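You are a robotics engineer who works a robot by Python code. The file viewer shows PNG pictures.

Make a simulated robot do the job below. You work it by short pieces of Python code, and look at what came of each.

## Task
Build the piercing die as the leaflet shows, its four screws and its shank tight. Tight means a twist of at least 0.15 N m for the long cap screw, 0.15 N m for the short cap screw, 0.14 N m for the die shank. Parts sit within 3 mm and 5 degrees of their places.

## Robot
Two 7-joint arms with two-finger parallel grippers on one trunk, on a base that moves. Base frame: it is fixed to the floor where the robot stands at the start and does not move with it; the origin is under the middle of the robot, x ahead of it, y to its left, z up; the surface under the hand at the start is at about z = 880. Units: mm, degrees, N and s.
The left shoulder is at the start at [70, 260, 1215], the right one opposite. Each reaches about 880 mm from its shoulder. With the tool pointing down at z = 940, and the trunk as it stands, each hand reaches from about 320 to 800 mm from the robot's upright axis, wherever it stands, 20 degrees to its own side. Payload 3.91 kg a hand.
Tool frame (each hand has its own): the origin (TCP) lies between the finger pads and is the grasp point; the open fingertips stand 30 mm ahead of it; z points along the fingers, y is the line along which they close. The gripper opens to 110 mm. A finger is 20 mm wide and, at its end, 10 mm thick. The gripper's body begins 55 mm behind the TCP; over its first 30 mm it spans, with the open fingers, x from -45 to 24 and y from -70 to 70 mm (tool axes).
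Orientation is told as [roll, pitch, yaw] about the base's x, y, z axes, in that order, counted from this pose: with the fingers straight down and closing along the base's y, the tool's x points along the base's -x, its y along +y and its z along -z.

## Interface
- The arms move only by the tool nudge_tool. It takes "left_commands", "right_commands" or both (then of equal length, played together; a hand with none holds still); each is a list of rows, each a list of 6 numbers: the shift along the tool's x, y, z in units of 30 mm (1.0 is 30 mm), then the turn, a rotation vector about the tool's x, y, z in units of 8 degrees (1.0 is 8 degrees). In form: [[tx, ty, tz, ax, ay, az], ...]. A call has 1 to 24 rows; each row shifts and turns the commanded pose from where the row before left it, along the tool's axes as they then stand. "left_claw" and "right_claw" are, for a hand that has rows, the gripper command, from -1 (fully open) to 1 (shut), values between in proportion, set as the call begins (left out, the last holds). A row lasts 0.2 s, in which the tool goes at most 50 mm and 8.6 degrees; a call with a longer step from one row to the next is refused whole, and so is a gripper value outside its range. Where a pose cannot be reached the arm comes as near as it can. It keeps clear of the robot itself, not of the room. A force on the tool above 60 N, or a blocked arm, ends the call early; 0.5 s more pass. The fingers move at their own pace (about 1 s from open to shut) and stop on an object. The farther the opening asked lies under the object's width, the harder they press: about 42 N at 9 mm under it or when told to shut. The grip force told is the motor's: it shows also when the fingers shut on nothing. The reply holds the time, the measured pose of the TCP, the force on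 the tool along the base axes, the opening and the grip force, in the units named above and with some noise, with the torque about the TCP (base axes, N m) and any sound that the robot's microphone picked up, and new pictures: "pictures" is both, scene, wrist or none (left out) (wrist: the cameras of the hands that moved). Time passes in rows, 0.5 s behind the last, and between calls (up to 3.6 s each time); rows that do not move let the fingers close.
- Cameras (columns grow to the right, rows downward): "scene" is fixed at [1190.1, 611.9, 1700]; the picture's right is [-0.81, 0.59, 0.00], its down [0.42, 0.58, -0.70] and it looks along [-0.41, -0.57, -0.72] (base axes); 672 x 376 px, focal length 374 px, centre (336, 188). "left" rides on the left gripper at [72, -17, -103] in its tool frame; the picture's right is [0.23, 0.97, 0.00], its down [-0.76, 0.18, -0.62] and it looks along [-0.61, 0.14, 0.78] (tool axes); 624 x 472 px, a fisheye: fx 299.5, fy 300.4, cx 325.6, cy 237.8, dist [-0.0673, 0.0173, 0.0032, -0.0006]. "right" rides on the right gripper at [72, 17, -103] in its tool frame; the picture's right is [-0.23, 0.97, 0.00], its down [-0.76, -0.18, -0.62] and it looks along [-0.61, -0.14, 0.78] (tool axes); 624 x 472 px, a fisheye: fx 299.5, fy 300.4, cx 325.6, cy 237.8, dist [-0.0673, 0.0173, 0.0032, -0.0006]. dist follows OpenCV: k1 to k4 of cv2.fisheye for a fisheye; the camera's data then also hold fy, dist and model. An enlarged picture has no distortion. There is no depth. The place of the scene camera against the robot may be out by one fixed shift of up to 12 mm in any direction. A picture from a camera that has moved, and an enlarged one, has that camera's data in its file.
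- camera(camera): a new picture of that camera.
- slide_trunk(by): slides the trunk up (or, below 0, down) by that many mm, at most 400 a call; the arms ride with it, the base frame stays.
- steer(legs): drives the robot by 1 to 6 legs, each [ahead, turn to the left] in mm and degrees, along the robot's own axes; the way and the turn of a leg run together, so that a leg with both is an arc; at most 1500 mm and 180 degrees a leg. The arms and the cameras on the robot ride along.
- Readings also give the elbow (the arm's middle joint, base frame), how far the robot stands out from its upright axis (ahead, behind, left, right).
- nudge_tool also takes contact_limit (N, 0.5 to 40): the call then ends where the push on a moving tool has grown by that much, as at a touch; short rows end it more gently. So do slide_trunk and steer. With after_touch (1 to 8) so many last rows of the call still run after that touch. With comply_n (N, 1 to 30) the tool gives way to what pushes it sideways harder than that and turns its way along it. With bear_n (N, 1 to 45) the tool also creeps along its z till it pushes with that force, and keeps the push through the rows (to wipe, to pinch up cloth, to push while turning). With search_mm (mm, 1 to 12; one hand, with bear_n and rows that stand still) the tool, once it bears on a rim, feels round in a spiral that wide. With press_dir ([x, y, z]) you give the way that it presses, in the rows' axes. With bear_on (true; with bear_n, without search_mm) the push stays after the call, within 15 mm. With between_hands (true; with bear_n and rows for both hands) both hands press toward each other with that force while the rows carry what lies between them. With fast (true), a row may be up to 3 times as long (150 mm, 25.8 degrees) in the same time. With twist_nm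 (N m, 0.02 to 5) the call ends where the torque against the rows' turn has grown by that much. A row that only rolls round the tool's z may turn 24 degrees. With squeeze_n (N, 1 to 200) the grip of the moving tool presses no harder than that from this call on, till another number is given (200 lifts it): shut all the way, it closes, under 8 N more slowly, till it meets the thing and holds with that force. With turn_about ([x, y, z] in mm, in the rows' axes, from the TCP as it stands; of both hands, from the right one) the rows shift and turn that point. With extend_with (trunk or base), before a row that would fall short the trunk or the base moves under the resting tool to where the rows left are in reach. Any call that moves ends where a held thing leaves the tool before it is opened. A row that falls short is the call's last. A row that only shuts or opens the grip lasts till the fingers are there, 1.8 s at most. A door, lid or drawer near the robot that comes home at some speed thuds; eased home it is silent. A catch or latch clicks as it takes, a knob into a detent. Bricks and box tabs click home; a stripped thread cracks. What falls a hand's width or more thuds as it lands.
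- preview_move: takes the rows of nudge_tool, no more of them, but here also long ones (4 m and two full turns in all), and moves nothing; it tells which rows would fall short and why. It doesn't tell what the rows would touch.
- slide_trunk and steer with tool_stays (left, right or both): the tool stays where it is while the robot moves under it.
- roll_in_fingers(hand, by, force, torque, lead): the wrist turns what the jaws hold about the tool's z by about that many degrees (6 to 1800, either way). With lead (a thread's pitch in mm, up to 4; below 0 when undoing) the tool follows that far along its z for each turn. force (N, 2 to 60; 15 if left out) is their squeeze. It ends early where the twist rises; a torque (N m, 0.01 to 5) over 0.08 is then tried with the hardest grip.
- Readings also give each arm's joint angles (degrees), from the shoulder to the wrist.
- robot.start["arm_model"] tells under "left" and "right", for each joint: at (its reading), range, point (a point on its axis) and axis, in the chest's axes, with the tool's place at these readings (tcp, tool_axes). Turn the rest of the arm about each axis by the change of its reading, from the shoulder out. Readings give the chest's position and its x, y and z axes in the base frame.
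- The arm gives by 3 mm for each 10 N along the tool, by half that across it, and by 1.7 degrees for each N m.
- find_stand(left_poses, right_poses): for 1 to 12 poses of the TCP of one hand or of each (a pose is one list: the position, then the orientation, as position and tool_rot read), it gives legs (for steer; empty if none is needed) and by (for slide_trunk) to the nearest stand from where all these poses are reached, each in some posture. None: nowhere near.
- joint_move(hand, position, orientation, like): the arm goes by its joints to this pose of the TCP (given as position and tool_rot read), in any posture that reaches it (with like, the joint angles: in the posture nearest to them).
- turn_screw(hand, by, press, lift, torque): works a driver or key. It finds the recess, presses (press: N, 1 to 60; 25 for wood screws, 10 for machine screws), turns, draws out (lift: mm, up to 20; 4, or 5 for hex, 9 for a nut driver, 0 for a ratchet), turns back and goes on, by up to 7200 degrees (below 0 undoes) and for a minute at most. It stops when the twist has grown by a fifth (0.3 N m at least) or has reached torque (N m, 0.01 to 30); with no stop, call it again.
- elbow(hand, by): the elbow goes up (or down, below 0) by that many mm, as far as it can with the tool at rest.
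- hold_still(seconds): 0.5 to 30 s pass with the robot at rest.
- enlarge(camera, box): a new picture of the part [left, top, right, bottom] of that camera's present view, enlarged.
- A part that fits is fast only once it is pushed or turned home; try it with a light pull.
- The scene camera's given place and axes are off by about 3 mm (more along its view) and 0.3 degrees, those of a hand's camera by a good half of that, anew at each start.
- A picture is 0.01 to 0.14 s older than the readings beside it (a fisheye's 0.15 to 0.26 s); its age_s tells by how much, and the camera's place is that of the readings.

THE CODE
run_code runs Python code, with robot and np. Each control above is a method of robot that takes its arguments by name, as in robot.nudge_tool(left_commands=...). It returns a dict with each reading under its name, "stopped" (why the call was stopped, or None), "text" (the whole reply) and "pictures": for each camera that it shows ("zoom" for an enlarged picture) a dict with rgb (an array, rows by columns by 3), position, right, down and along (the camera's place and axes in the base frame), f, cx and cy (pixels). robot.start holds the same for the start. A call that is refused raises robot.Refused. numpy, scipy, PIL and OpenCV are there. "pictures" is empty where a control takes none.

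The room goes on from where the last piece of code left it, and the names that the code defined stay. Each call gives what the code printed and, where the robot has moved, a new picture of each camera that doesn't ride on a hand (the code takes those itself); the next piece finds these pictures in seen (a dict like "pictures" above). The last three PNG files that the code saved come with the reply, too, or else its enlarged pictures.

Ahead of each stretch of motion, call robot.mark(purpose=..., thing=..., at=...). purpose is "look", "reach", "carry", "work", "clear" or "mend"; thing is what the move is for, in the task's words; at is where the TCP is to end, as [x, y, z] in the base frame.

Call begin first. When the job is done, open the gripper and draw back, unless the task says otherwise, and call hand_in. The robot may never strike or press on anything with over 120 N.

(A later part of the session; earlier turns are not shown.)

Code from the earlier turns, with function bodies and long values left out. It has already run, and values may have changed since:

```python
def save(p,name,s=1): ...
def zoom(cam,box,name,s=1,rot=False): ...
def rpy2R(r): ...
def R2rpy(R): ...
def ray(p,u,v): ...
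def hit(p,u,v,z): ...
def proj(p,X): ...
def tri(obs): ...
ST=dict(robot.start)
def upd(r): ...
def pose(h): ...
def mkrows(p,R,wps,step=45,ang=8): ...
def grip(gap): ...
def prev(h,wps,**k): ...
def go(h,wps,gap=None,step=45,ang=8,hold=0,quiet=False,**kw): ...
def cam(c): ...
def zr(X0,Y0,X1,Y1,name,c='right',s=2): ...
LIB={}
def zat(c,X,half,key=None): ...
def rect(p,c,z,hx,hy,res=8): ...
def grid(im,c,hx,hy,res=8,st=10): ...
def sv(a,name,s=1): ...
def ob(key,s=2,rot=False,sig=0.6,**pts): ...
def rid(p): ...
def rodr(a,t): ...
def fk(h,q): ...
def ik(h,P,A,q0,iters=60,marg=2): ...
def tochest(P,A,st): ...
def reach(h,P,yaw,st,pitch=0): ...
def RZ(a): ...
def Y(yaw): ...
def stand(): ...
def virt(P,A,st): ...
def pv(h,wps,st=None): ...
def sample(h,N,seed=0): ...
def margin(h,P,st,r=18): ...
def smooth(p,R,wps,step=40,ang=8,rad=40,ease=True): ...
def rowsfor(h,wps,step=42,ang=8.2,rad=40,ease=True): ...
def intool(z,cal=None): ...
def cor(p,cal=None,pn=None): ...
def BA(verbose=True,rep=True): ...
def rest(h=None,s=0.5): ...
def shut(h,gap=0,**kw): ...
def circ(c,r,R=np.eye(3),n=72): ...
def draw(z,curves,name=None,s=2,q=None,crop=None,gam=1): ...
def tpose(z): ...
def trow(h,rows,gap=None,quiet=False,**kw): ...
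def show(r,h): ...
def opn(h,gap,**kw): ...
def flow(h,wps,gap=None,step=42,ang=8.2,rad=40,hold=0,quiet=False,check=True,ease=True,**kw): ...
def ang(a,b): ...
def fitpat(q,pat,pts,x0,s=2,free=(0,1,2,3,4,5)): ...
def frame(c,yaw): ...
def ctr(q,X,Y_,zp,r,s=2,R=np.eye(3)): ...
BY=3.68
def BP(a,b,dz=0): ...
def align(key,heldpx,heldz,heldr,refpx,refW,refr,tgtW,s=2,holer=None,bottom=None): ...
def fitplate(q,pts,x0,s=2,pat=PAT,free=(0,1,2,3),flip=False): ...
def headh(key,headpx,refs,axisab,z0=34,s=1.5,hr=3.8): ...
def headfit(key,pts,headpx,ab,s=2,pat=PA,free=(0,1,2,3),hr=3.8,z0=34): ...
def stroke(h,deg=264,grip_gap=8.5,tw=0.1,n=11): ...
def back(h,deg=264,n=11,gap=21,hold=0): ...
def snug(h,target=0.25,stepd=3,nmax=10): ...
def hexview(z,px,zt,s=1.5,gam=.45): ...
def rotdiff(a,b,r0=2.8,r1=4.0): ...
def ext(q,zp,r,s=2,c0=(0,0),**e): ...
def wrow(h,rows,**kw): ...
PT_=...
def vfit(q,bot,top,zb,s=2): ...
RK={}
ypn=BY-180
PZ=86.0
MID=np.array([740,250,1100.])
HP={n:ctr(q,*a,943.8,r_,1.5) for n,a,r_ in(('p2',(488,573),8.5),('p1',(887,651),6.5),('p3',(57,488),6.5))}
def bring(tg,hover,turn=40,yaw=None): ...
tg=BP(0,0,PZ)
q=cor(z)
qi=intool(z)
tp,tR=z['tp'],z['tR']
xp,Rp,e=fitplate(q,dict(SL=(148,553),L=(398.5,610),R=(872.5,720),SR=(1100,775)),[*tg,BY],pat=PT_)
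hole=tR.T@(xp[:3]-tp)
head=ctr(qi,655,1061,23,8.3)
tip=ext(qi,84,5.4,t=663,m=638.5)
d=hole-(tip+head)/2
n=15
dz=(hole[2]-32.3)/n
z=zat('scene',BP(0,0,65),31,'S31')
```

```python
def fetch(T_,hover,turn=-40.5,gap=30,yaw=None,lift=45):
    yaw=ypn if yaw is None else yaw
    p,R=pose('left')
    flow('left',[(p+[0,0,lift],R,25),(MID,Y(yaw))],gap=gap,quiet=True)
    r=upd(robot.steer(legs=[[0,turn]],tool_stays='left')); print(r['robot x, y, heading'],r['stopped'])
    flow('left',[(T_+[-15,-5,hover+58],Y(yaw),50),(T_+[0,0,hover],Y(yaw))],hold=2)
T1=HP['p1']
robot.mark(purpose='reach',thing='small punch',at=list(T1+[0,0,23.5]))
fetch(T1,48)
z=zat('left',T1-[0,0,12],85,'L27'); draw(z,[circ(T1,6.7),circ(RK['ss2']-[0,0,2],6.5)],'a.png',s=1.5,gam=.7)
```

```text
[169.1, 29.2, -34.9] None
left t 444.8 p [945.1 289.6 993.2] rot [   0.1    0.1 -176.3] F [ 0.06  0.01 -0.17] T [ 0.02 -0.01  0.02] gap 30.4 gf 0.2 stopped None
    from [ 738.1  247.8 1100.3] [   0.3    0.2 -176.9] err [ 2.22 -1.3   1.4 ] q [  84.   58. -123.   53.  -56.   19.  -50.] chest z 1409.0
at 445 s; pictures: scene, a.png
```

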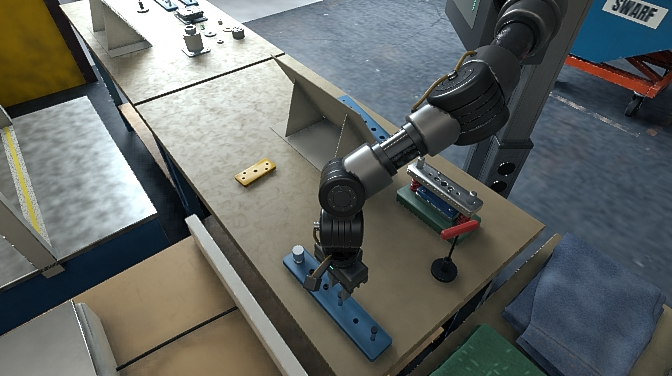

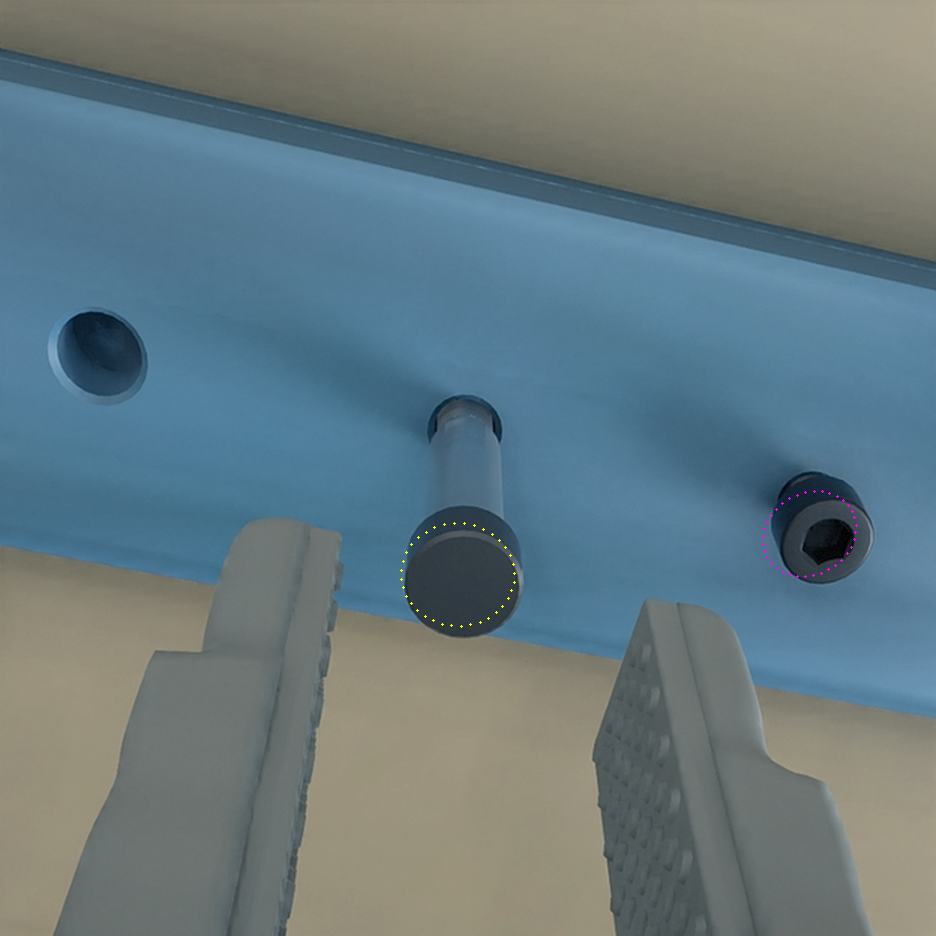

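```python
z=LIB['L27']; q=cor(z); T1=ctr(q,464,586,944.3,6.5,1.5); print(T1, ctr(q,465.5,429,894.8,5.2,1.5), ctr(q,98,356,894.8,7,1.5),'ss2',ctr(q,828,542,911.5,3.8,1.5))
flow('left',[(T1+[0,0,38],Y(ypn)),(T1+[0,0,23.2],Y(ypn))],step=9,hold=1)
r=shut('left')
PZ=87.5
tg=BP(0,-23,PZ)
robot.mark(purpose='carry',thing='small punch',at=list(tg+[0,0,32]))
bring(tg,94,40.5)
z=zat('left',tg+[0,0,10],75,'L28'); sv((255*(z['rgb']/255.)**.85).astype(np.uint8),'a.png',2)
z=zat('scene',tg+[0,0,15],31,'S32'); tp,tR=pose('left'); draw(z,[circ(tg,8.2),circ(tp+tR@[0,0,83],4,tR)],'b.png',s=4,crop=(1050,450,1650,1000))
```

```text
[941.94 289.88 944.3 ] [941.63 289.58 894.8 ] [936.79 342.39 894.8 ] ss2 [946.99 237.75 911.5 ]
left t 446.0 p [941.7 290.  967.1] rot [   0.     0.1 -176.3] F [-0.4 -0.1 -0.4] T [ 0.01 -0.01 -0.03] gap 30.4 gf 0.1 stopped None
    from [945.1 289.6 993.2] [   0.1    0.1 -176.3] err [-0.24  0.12 -0.4 ] q [  80.   57. -122.   51.  -53.   20.  -49.] chest z 1409.0
left t 446.8 p [942.2 290.  966.3] rot [   0.     0.1 -176.3] F [-0.22 -0.09  0.24] T [-0.03 -0.03 -0.01] gap 12.3 gf 42.1 stopped None
[169.2, 29.1, 5.0] None
left t 458.1 p [ 550.6  193.5 1090.8] rot [   0.2    0.1 -176.5] F [-0.09 -0.17 -0.84] T [0.01 0.   0.01] gap 12.3 gf 41.8 stopped None
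    from [ 739.   248.6 1102.2] [   0.1   -0.5 -176.6] err [ 0.27 -0.42  0.  ] q [  97.   17. -112.  125.  -69.   -6.   14.] chest z 1407.7
at 458 s; pictures: scene, a.png, b.png
```

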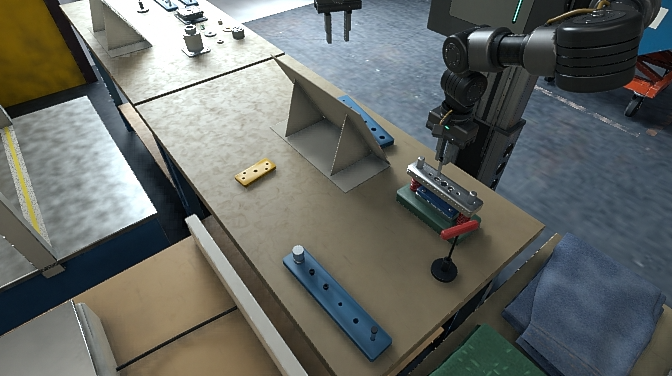

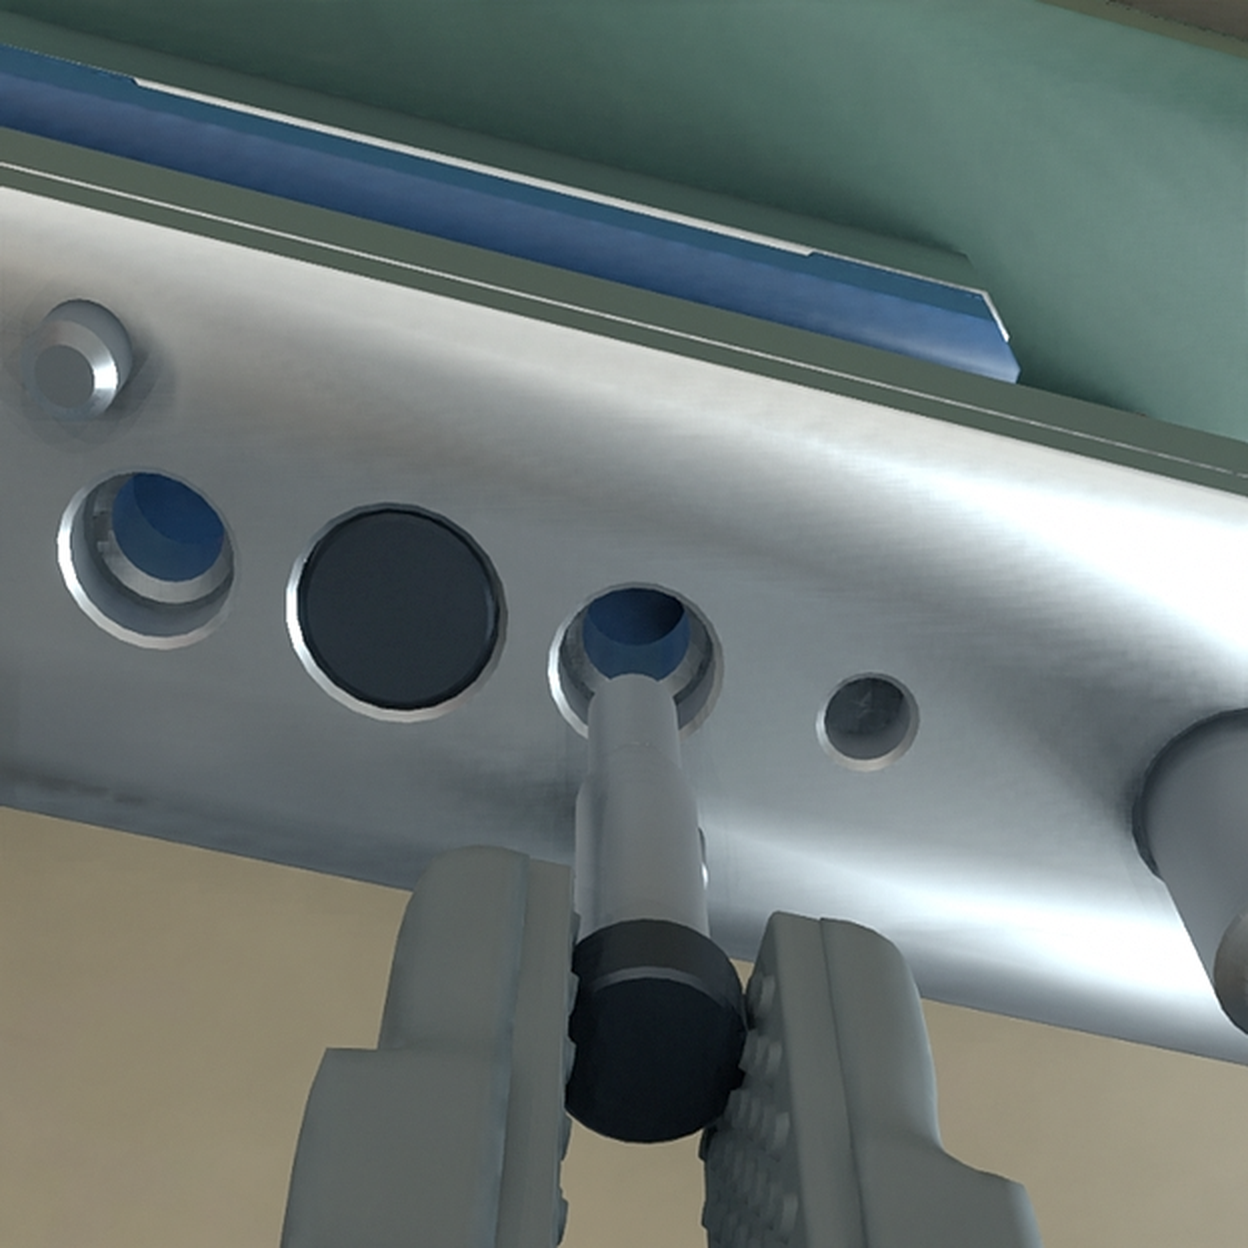

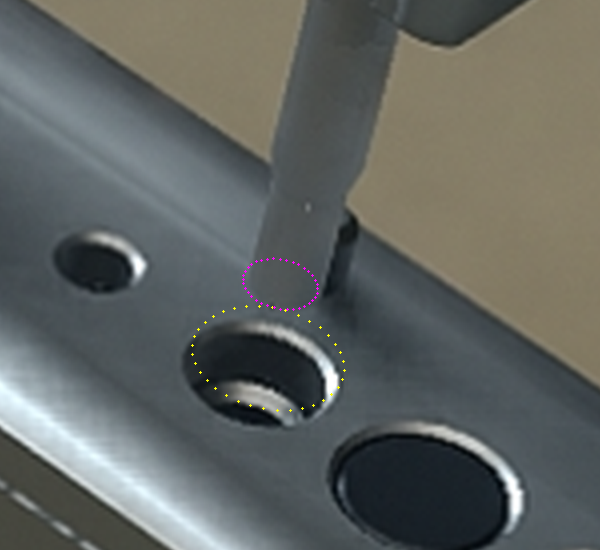

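```python
import inspect
print(PT_)
z=LIB['L28'];q=cor(z);qi=intool(z);tp,tR=z['tp'],z['tR']
print(z.keys())
xp,Rp,e=fitplate(q,dict(L=(147,558),C=(396.5,612),SR=(867,721)),[*BP(0,0,PZ),BY],pat=PT_)
print(xp,e)
hole=tR.T@(xp[:3]+Rp@[0,-23,0]-tp)
head=ctr(qi,655,1059,22.5,6.4); tip=ext(qi,83,3.9,t=673,m=633)
print(hole,head,tip)
```

```text
{'PR': (0, -84, 10.3), 'SR': (0, -46, 4.8), 'R': (0, -23, 8.2), 'C': (0, 0, 10.2), 'L': (0, 23, 8.2), 'SL': (0, 46, 4.8), 'PL': (0, 84, 10.3), 'pR': (-16.7, -29.5, 2.3, 8.3), 'pL': (16.7, 29.5, 2.3, 8.3)}
dict_keys(['position', 'right', 'down', 'along', 'f', 'cx', 'cy', 'age_s', 'rgb', 'cam', 'tp', 'tR'])
[549.12 216.67 996.97   3.53   0.     0.  ] 1.0200714569071465
[-0.22 -0.55 93.83] [ 0.37  0.66 22.5 ] [-0.26 -0.77 83.  ]
at 458 s; pictures: none, as the robot has not moved
```

```python
d=hole-(tip+head)/2
n=15; dz=(hole[2]-32.3)/n
r=trow('left',[[d[0]/2,d[1]/2,dz]]*2+[[0,0,dz]]*(n-2),contact_limit=6)
print(r['stopped'])
```

```text
left t 462.0 p [ 551.3  193.7 1028.2] rot [   0.3    0.2 -176.5] F [ 1.  -1.6 -0.3] T [-0.09 -0.06  0.03] gap 12.3 gf 42.1 stopped None
None
at 462 s; pictures: scene
```

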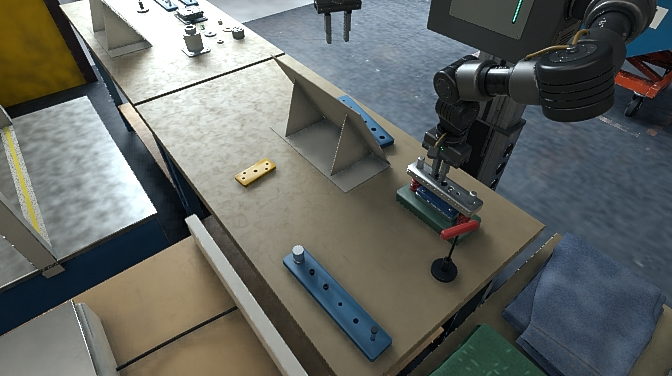

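```python
robot.mark(purpose='clear',thing='small punch',at=[float(v) for v in pose('left')[0]])
r=trow('left',[[0,0,0]]*3,gap=25); print(r['text'][-300:])
z=zat('left',BP(0,-15,PZ),70,'L29'); sv(z,'a.png') if False else None
```

```text
left t 463.0 p [ 548.5  196.3 1027.5] rot [   0.2    0.1 -176. ] F [ 0.31 -0.16  0.16] T [-0.02  0.01  0.02] gap 25.2 gf 0.1 stopped None
w a turn about the tool's z of: [180.0, -160.0]
trunk travel left (down, up): [-917.0, 23.0]
robot x, y, heading: [169.1, 29.1, 5.0]
stands out: [508.0, 284.0, 412.0, 536.0]
chest position: [168.8, 29.1, 1407.5]
chest axes: [[0.996, 0.0896, -0.0002], [-0.0896, 0.996, 0.0001], [0.0002, -0.0001, 1.0]]
at 463 s; pictures: scene, 635_zoom.png
```

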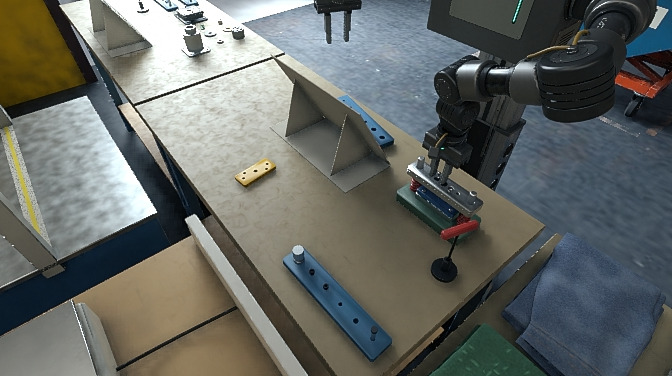

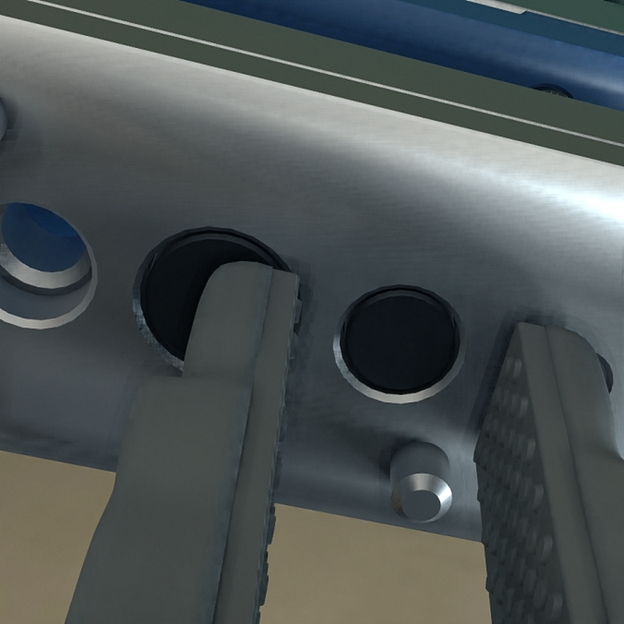

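```python
T=HP['p3']+[0,0,23.2]
robot.mark(purpose='reach',thing='small punch',at=[float(v) for v in T])
fetch(T,25)
z=zat('left',HP['p3'],60,'L30')
draw(z,[circ(HP['p3'],6.4)],'a.png',s=2)
```

```text
[167.7, 27.7, -35.4] None
left t 474.0 p [936.9 394.9 991.2] rot [   0.    -0.2 -176.2] F [ 0.26 -0.07 -0.11] T [0.   0.01 0.02] gap 30.6 gf 0.1 stopped None
    from [ 740.9  247.6 1100.4] [  -0.1    0.2 -176.7] err [ 2.66  0.61 -0.8 ] q [  81.   64. -125.   45.  -54.   26.  -60.] chest z 1408.9
at 474 s; pictures: scene, a.png
```

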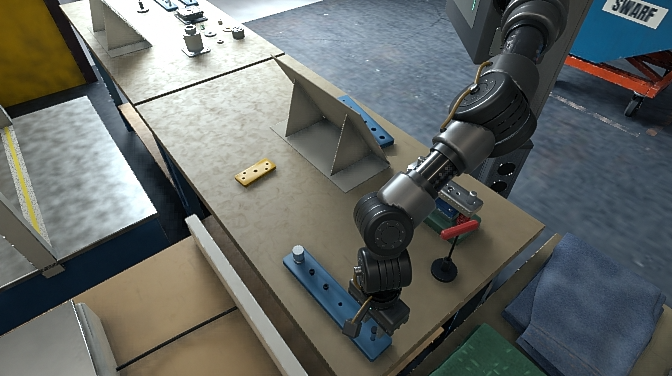

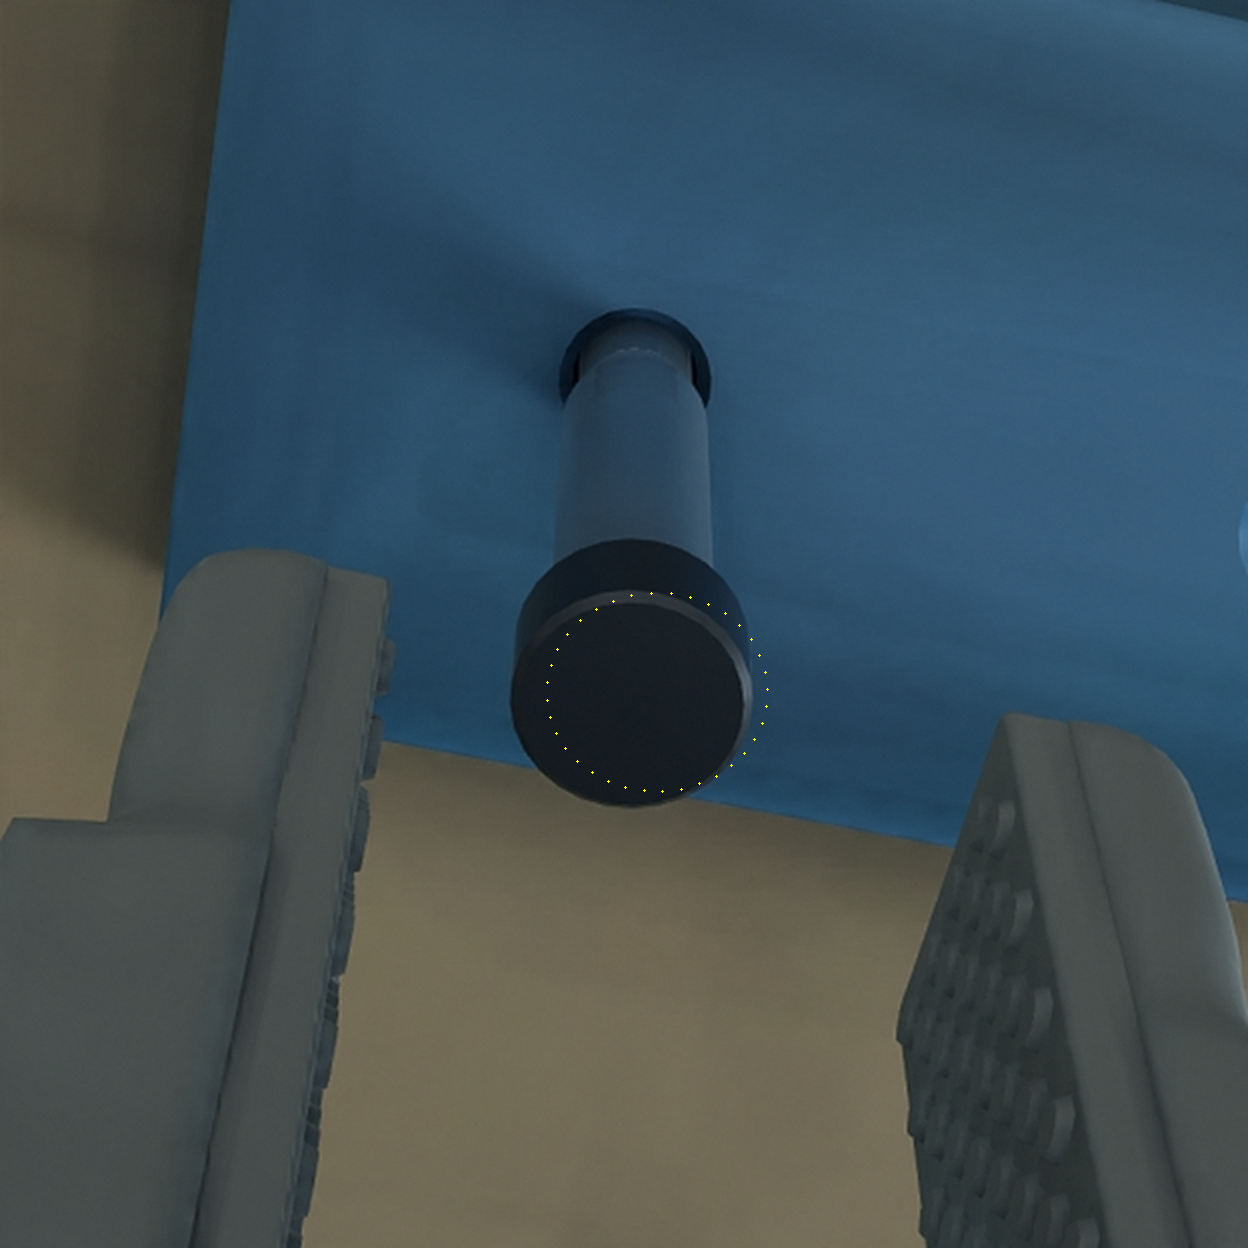

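```python
q=cor(z)
c=ctr(q,632,698.5,943.4,6.9); print(c, (lambda p:(p.min(0),p.max(0)))(proj(q,circ(c,6.9))*2))
T=np.r_[c[:2],967.2]
flow('left',[(T,Y(ypn))],hold=1)
r=shut('left')
z=zat('left',np.r_[c[:2],943.8],60,'L31')
qi=intool(z)
draw(z,[circ([0,0,22.5],6.4)],'a.png',s=2,q=qi)
```

```text
[933.2  395.51 943.4 ] (array([513.55, 592.17]), array([750.45, 804.83]))
left t 475.0 p [932.4 395.4 968. ] rot [  -0.1    0.2 -176.4] F [-0.1 -0.1  0.3] T [-0.02  0.02  0.02] gap 30.6 gf 0.0 stopped None
    from [936.9 394.9 991.2] [   0.    -0.2 -176.2] err [-0.8  -0.11  0.8 ] q [  76.   64. -124.   44.  -50.   26.  -59.] chest z 1409.4
left t 475.7 p [932.6 394.3 968.8] rot [  -0.1    0.1 -176.4] F [-0.09  0.24  0.25] T [ 0.02  0.   -0.03] gap 12.4 gf 42.3 stopped None
at 476 s; pictures: scene, a.png
```

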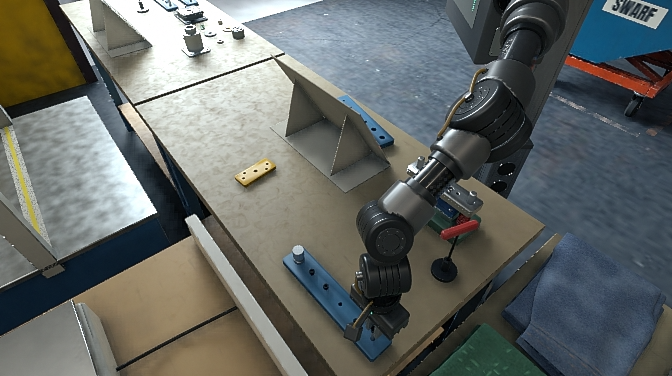

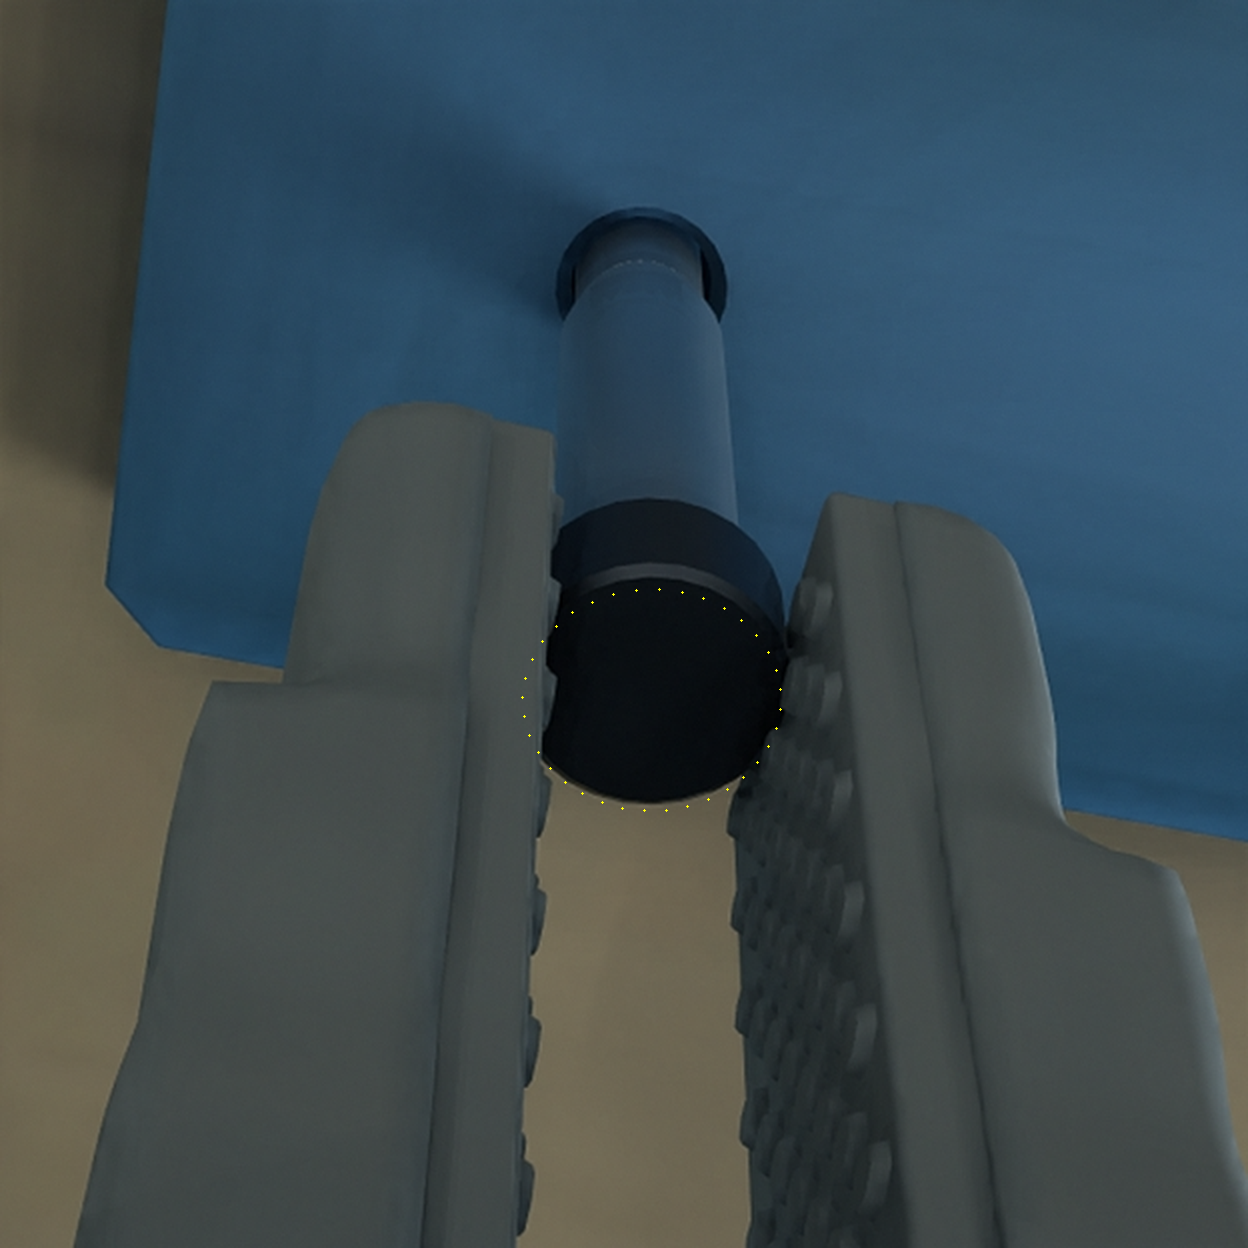

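```python
tg=BP(0,23,PZ)
robot.mark(purpose='carry',thing='small punch',at=[float(tg[0]),float(tg[1]),1029.])
bring(tg,95,turn=40.5)
z=zat('left',tg+[0,0,25],75,'L32')
draw(z,[],'a.png',s=2,gam=0.7)
```

```text
[166.2, 29.3, 5.5] None
left t 487.1 p [ 546.8  241.3 1090.3] rot [   0.1    0.  -176.4] F [ 0.05  0.16 -0.65] T [ 0.   -0.01  0.04] gap 12.4 gf 41.9 stopped None
    from [ 736.5  253.7 1100. ] [   0.     0.  -175.9] err [-0.57  1.48 -1.5 ] q [  97.   25. -113.  128.  -70.   -7.    9.] chest z 1407.3
at 487 s; pictures: scene, a.png
```

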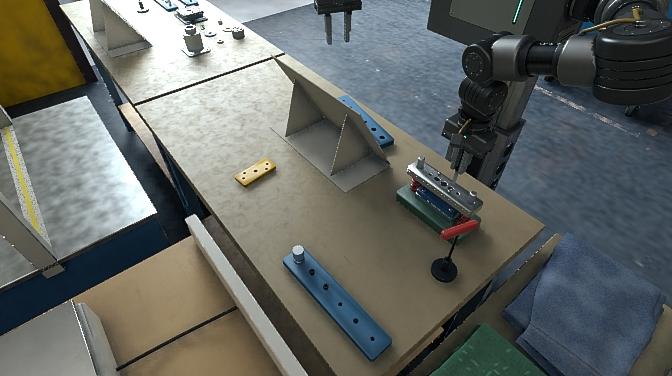

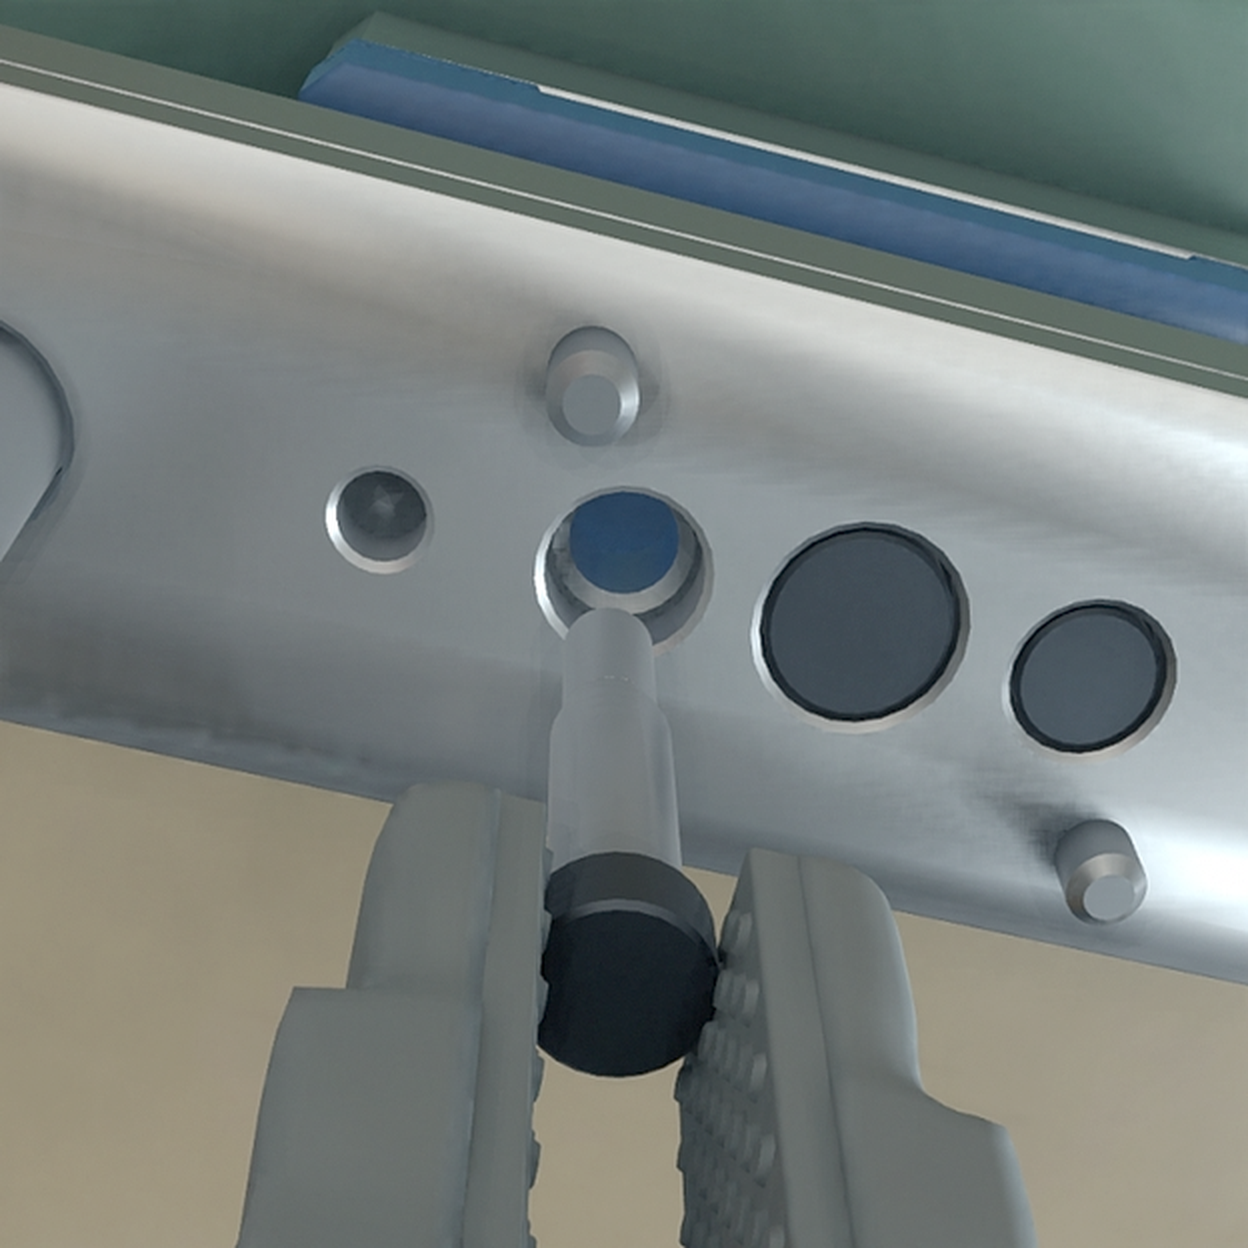

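```python
z=LIB['L32'];q=cor(z);qi=intool(z);tp,tR=z['tp'],z['tR']
xp,Rp,e=fitplate(q,dict(SL=(379,519.5),C=(861,626.5),R=(1090,678),pL=(591.5,402.5),pR=(1107,898)),[*BP(0,0,PZ),BY],pat=PT_)
print(xp,e)
hole=tR.T@(xp[:3]+Rp@[0,23,0]-tp)
head=ctr(qi,625,992.5,23.5,6.4); tip=ext(qi,84,3.9,t=607,m=609)
print(hole,head,tip,(lambda p:(p.min(0),p.max(0)))(proj(qi,circ(hole,8.2))*2))
```

```text
[550.72 218.29 997.     3.43   0.     0.  ] 5.637163122590323
[ 2.54  0.04 93.3 ] [ 0.12  0.45 23.5 ] [-0.86 -0.39 84.  ] (array([533. , 485.9]), array([710.9 , 660.89]))
at 487 s; pictures: none, as the robot has not moved
```

```python
d=hole-(0.65*tip+0.35*head); d[1]+=0.1
n=15; dz=(hole[2]-32.3)/n
r=trow('left',[[d[0],d[1],dz*0.5]]+[[0,0,dz*0.75]]+[[0,0,dz*(n-1.25)/(n-2)]]*(n-2),contact_limit=6)
if not r['stopped']:
    robot.mark(purpose='clear',thing='small punch',at=[float(v) for v in pose('left')[0]])
    r=trow('left',[[0,0,0]]*3,gap=25)
z=zat('left',BP(0,15,PZ),70,'L33'); draw(z,[],'a.png',s=1.5,gam=0.7)
```

```text
left t 490.6 p [ 549.8  239.4 1031.3] rot [   0.1   -0.1 -176.4] F [-0.3  0.9 -0.7] T [0.03 0.04 0.03] gap 12.4 gf 41.8 stopped None
left t 491.5 p [ 548.   239.4 1030.4] rot [   0.1   -0.1 -176.4] F [-0.47  0.18  0.13] T [-0.04 -0.01 -0.04] gap 25.4 gf 0.0 stopped None
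at 492 s; pictures: scene, a.png
```

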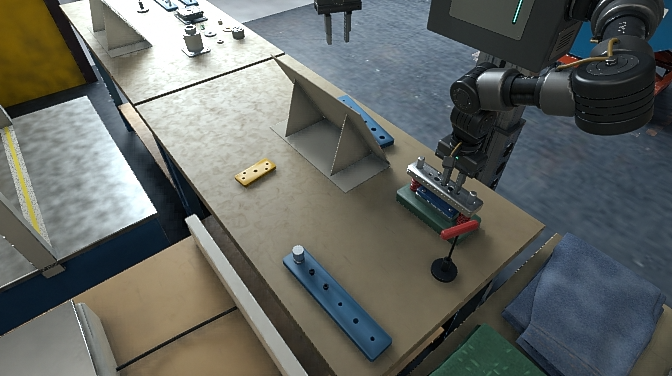

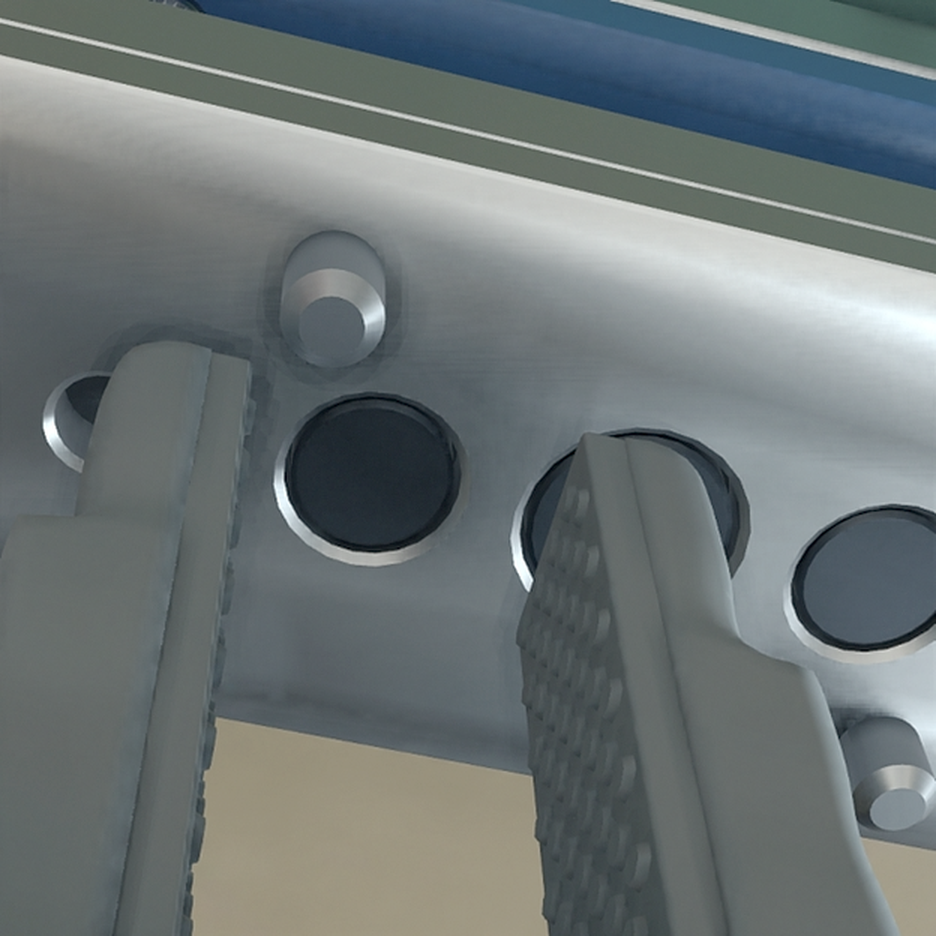

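```python
print(list(LIB.keys()))
YC=np.array([891,-227,891.])
z=zat('scene',YC,20,'S33')
R=RZ(9.7-90)
cur=[circ(YC+R@[a,b,0],r_,R) for a,b,r_ in [(0,0,7),(0,46,4.8),(0,-46,4.8),(16.7,29.5,4.5),(-16.7,-29.5,4.5)]]
draw(z,cur,'a.png',s=2)
```

```text
['L0base', 'Sbase', 'Sblock', 'Sblue', 'Srack2', 'Srack1', 'R1base', 'R1rack', 'L0key', 'R0rack', 'R2dow', 'R3dow', 'R3b', 'Sfing', 'R4dow', 'S4', 'R5', 'S5', 'R6', 'S6', 'R7', 'R8', 'S9', 'L1', 'L2', 'L3', 'S10', 'L4', 'S11', 'L5', 'L6', 'L7', 'L7s', 'L8', 'L9', 'L10', 'L11', 'L12', 'L13', 'L14', 'L15', 'S12', 'R10', 'R11', 'S13', 'R12', 'R13', 'S14', 'R14', 'S15', 'R15', 'S16', 'R16', 'R17', 'R18', 'R19', 'R20', 'R21', 'R22', 'R23', 'R24', 'R25', 'R26', 'R27', 'R28', 'R29', 'R30', 'S17', 'R31', 'S18', 'R32', 'S19', 'R33', 'S20', 'S21', 'S22', 'L16', 'L17', 'S23', 'L18', 'S24', 'L19', 'S25', 'L20', 'L21', 'L22', 'S26', 'S27', 'S28', 'L23', 'L24', 'S29', 'L25', 'S30', 'L26', 'S31', 'L27', 'L28', 'S32', 'L29', 'L30', 'L31', 'L32', 'L33']
at 492 s; pictures: a.png
```

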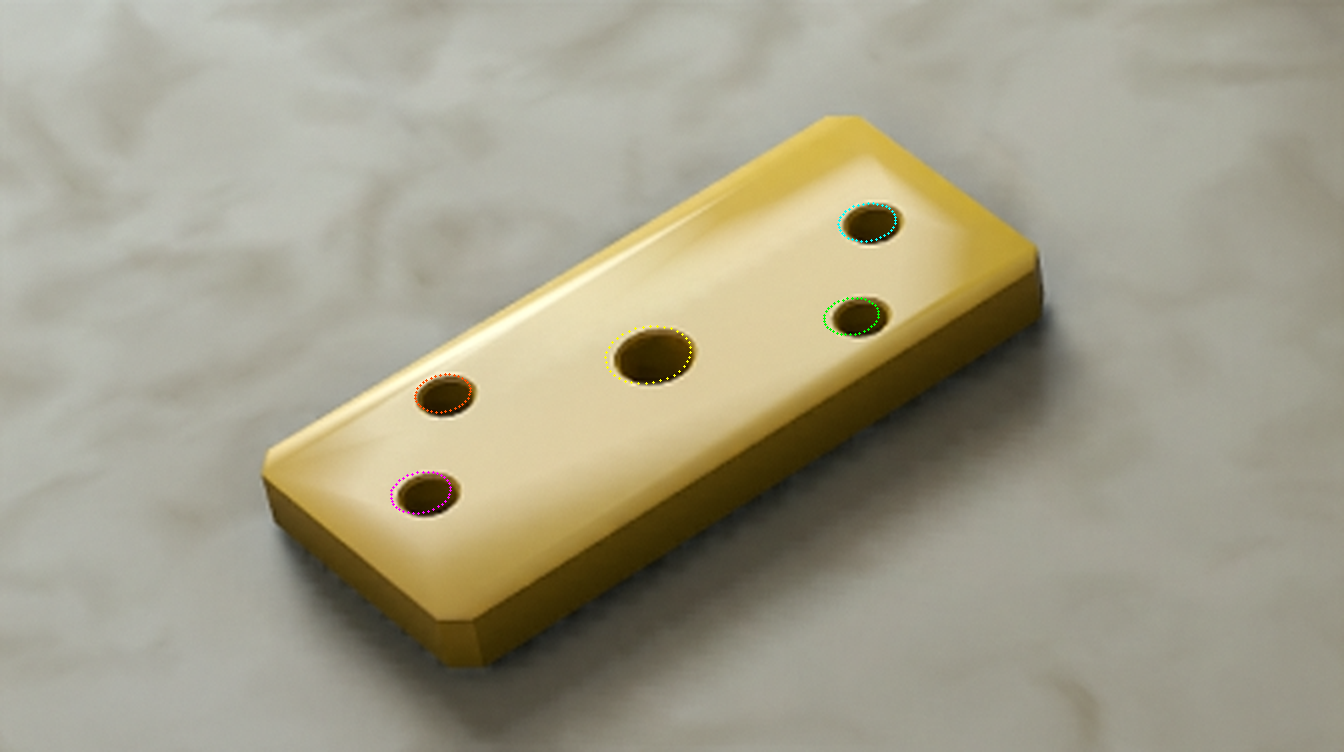

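```python
z=LIB['S33'];q=cor(z)
PY={'C':(0,0,6.8),'SL':(0,46,5.2),'SR':(0,-46,5.2),'pL':(16.7,29.5,4.9),'pR':(-16.7,-29.5,4.9)}
xy,Ry,e=fitplate(q,dict(C=(654,356),SL=(427,494),SR=(871,223),pL=(445,396),pR=(859,316)),[*YC,-80.3],pat=PY,free=(0,1,3))
print(xy,e)
for uv in [(826,116),(861,116),(1035,246),(1038,269),(473,620),(436,620),(263,475),(269,450)]:
    print(uv,Ry.T@(hit(q,uv[0]/2,uv[1]/2,xy[2])-xy[:3]))
P=hit(q,473/2,620/2,xy[2]); 
for t in (10,11,12,13,14): print(t,proj(q,P-[0,0,t])*2)
YC=xy[:3].copy(); YY=xy[3]+90
Gy=YC+[0,0,21]
for hd in (-45,-50,-55,-60,-65,-70):
    st=(166,29,hd,192)
    print(hd,margin('left',Gy,st),pv('left',[(Gy+[0,0,150],Y(YY-180)),(Gy,Y(YY-180))],st)[:200])
print(pose('right'),ST['right_elbow'] if 'right_elbow' in ST else [k for k in ST])
```

```text
[ 890.44 -226.29  891.    -79.97    0.      0.  ] 3.172160188144858
(826, 116) [ 27.15 -57.79   0.  ]
(861, 116) [ 22.82 -61.99   0.  ]
(1035, 246) [-24.51 -61.58   0.  ]
(1038, 269) [-29.34 -58.25   0.  ]
(473, 620) [-28.92  58.11   0.  ]
(436, 620) [-24.67  62.23   0.  ]
(263, 475) [22.94 61.95  0.  ]
(269, 450) [27.13 57.8   0.  ]
10 [[483.63 663.6 ]]
11 [[484.68 667.93]]
12 [[485.74 672.25]]
13 [[486.79 676.57]]
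14 [[487.84 680.88]]
-45 -1 left hand would fall short: row 2 (row 2: joint 3 at its end (1 is at the shoulder); short by 72.0 mm and 0.0 degrees; the last pose is in reach with the trunk moved by -50.0 mm; with extend_with the 
-50 7 every row is in reach
-55 28 every row is in reach
-60 29 every row is in reach
-65 31 every row is in reach
-70 33 every row is in reach
(array([ 616.1, -170.4, 1281.5]), array([[ 0.36,  0.93, -0.02],
       [ 0.93, -0.36, -0.  ],
       [-0.01, -0.02, -1.  ]])) [548.5, -397.0, 1588.7]
at 492 s; pictures: scene
```

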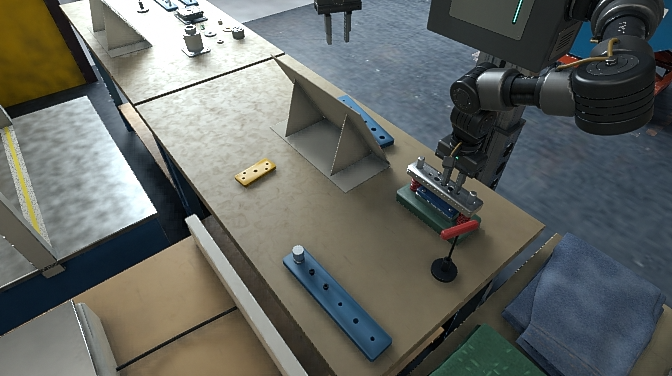

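```python
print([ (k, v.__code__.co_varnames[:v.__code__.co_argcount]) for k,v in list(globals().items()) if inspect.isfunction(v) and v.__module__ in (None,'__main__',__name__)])
print(robot.start['stands out'] if 'stands out' in robot.start else None)
am=robot.start['arm_model']['left']; print(am)
print(ST['text'])
```

```text
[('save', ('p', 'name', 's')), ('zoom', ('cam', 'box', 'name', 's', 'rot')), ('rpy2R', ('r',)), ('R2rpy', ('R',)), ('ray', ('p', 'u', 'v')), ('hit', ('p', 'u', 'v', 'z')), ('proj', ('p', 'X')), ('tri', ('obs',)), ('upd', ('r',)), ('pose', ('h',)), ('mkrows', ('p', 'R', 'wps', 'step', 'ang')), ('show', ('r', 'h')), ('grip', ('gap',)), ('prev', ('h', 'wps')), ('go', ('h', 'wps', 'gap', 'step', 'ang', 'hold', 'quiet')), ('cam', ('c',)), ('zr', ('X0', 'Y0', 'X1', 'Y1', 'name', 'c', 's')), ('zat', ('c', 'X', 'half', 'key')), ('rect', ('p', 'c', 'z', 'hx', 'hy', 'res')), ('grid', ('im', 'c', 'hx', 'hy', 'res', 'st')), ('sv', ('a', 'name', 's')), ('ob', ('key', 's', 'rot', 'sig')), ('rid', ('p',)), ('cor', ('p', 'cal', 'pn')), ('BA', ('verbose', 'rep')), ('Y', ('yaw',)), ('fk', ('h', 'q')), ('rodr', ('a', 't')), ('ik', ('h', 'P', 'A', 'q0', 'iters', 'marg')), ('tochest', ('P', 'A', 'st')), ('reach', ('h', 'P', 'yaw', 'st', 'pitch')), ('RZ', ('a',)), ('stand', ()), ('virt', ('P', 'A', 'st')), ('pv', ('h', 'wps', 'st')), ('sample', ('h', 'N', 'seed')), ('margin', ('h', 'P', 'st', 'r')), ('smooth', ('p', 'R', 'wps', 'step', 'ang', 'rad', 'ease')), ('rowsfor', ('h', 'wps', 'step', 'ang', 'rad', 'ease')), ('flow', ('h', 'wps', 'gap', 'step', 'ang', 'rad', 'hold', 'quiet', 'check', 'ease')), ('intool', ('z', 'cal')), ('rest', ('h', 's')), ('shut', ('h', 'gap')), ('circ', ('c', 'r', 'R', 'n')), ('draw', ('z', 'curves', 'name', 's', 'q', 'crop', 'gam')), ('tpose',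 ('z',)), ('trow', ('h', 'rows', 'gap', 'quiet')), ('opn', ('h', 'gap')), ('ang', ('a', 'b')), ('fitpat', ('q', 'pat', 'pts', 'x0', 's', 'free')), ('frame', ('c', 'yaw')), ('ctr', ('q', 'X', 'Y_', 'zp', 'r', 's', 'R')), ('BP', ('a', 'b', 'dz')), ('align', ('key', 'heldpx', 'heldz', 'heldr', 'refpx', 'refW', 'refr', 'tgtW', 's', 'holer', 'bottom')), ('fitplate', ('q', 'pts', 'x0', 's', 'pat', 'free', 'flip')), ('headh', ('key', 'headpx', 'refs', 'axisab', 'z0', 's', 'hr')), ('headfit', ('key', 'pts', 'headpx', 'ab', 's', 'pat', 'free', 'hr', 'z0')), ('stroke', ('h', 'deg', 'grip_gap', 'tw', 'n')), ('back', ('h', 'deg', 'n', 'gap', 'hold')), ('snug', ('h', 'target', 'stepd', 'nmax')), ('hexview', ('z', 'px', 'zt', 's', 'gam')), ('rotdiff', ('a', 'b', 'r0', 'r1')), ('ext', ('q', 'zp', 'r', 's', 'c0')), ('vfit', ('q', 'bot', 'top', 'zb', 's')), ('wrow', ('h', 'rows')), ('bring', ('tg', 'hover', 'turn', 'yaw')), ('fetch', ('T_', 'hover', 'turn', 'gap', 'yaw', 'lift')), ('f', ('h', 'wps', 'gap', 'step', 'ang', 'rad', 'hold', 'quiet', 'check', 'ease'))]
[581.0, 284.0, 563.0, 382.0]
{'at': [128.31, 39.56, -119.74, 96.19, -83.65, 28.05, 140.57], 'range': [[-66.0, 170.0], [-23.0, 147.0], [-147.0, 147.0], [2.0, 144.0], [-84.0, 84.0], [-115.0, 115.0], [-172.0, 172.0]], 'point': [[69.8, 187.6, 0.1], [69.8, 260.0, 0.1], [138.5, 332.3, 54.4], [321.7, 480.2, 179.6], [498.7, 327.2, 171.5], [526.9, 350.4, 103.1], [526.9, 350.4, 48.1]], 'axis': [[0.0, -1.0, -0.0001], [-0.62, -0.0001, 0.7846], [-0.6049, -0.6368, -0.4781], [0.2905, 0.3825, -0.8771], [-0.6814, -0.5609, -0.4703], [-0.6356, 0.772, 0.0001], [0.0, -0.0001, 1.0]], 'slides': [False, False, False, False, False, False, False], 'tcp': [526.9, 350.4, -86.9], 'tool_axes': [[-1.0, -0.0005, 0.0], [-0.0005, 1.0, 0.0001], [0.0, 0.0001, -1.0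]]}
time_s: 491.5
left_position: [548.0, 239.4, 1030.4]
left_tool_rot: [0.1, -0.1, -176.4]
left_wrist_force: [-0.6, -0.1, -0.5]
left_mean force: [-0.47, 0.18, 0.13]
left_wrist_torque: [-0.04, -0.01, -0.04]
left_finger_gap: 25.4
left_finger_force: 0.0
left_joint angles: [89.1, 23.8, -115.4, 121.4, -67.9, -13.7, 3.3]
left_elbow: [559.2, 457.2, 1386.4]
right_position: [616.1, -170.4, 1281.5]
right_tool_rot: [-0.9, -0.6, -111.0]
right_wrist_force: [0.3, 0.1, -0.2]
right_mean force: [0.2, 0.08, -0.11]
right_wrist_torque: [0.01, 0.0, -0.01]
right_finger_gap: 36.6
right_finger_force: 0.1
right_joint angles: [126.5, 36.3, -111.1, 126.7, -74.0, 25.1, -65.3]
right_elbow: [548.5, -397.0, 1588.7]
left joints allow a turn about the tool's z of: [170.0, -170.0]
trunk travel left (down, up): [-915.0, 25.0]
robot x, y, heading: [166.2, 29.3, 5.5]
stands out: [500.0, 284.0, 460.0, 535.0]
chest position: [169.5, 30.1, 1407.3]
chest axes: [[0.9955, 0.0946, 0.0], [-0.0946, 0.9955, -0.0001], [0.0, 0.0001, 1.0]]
at 492 s; pictures: none, as the robot has not moved
```

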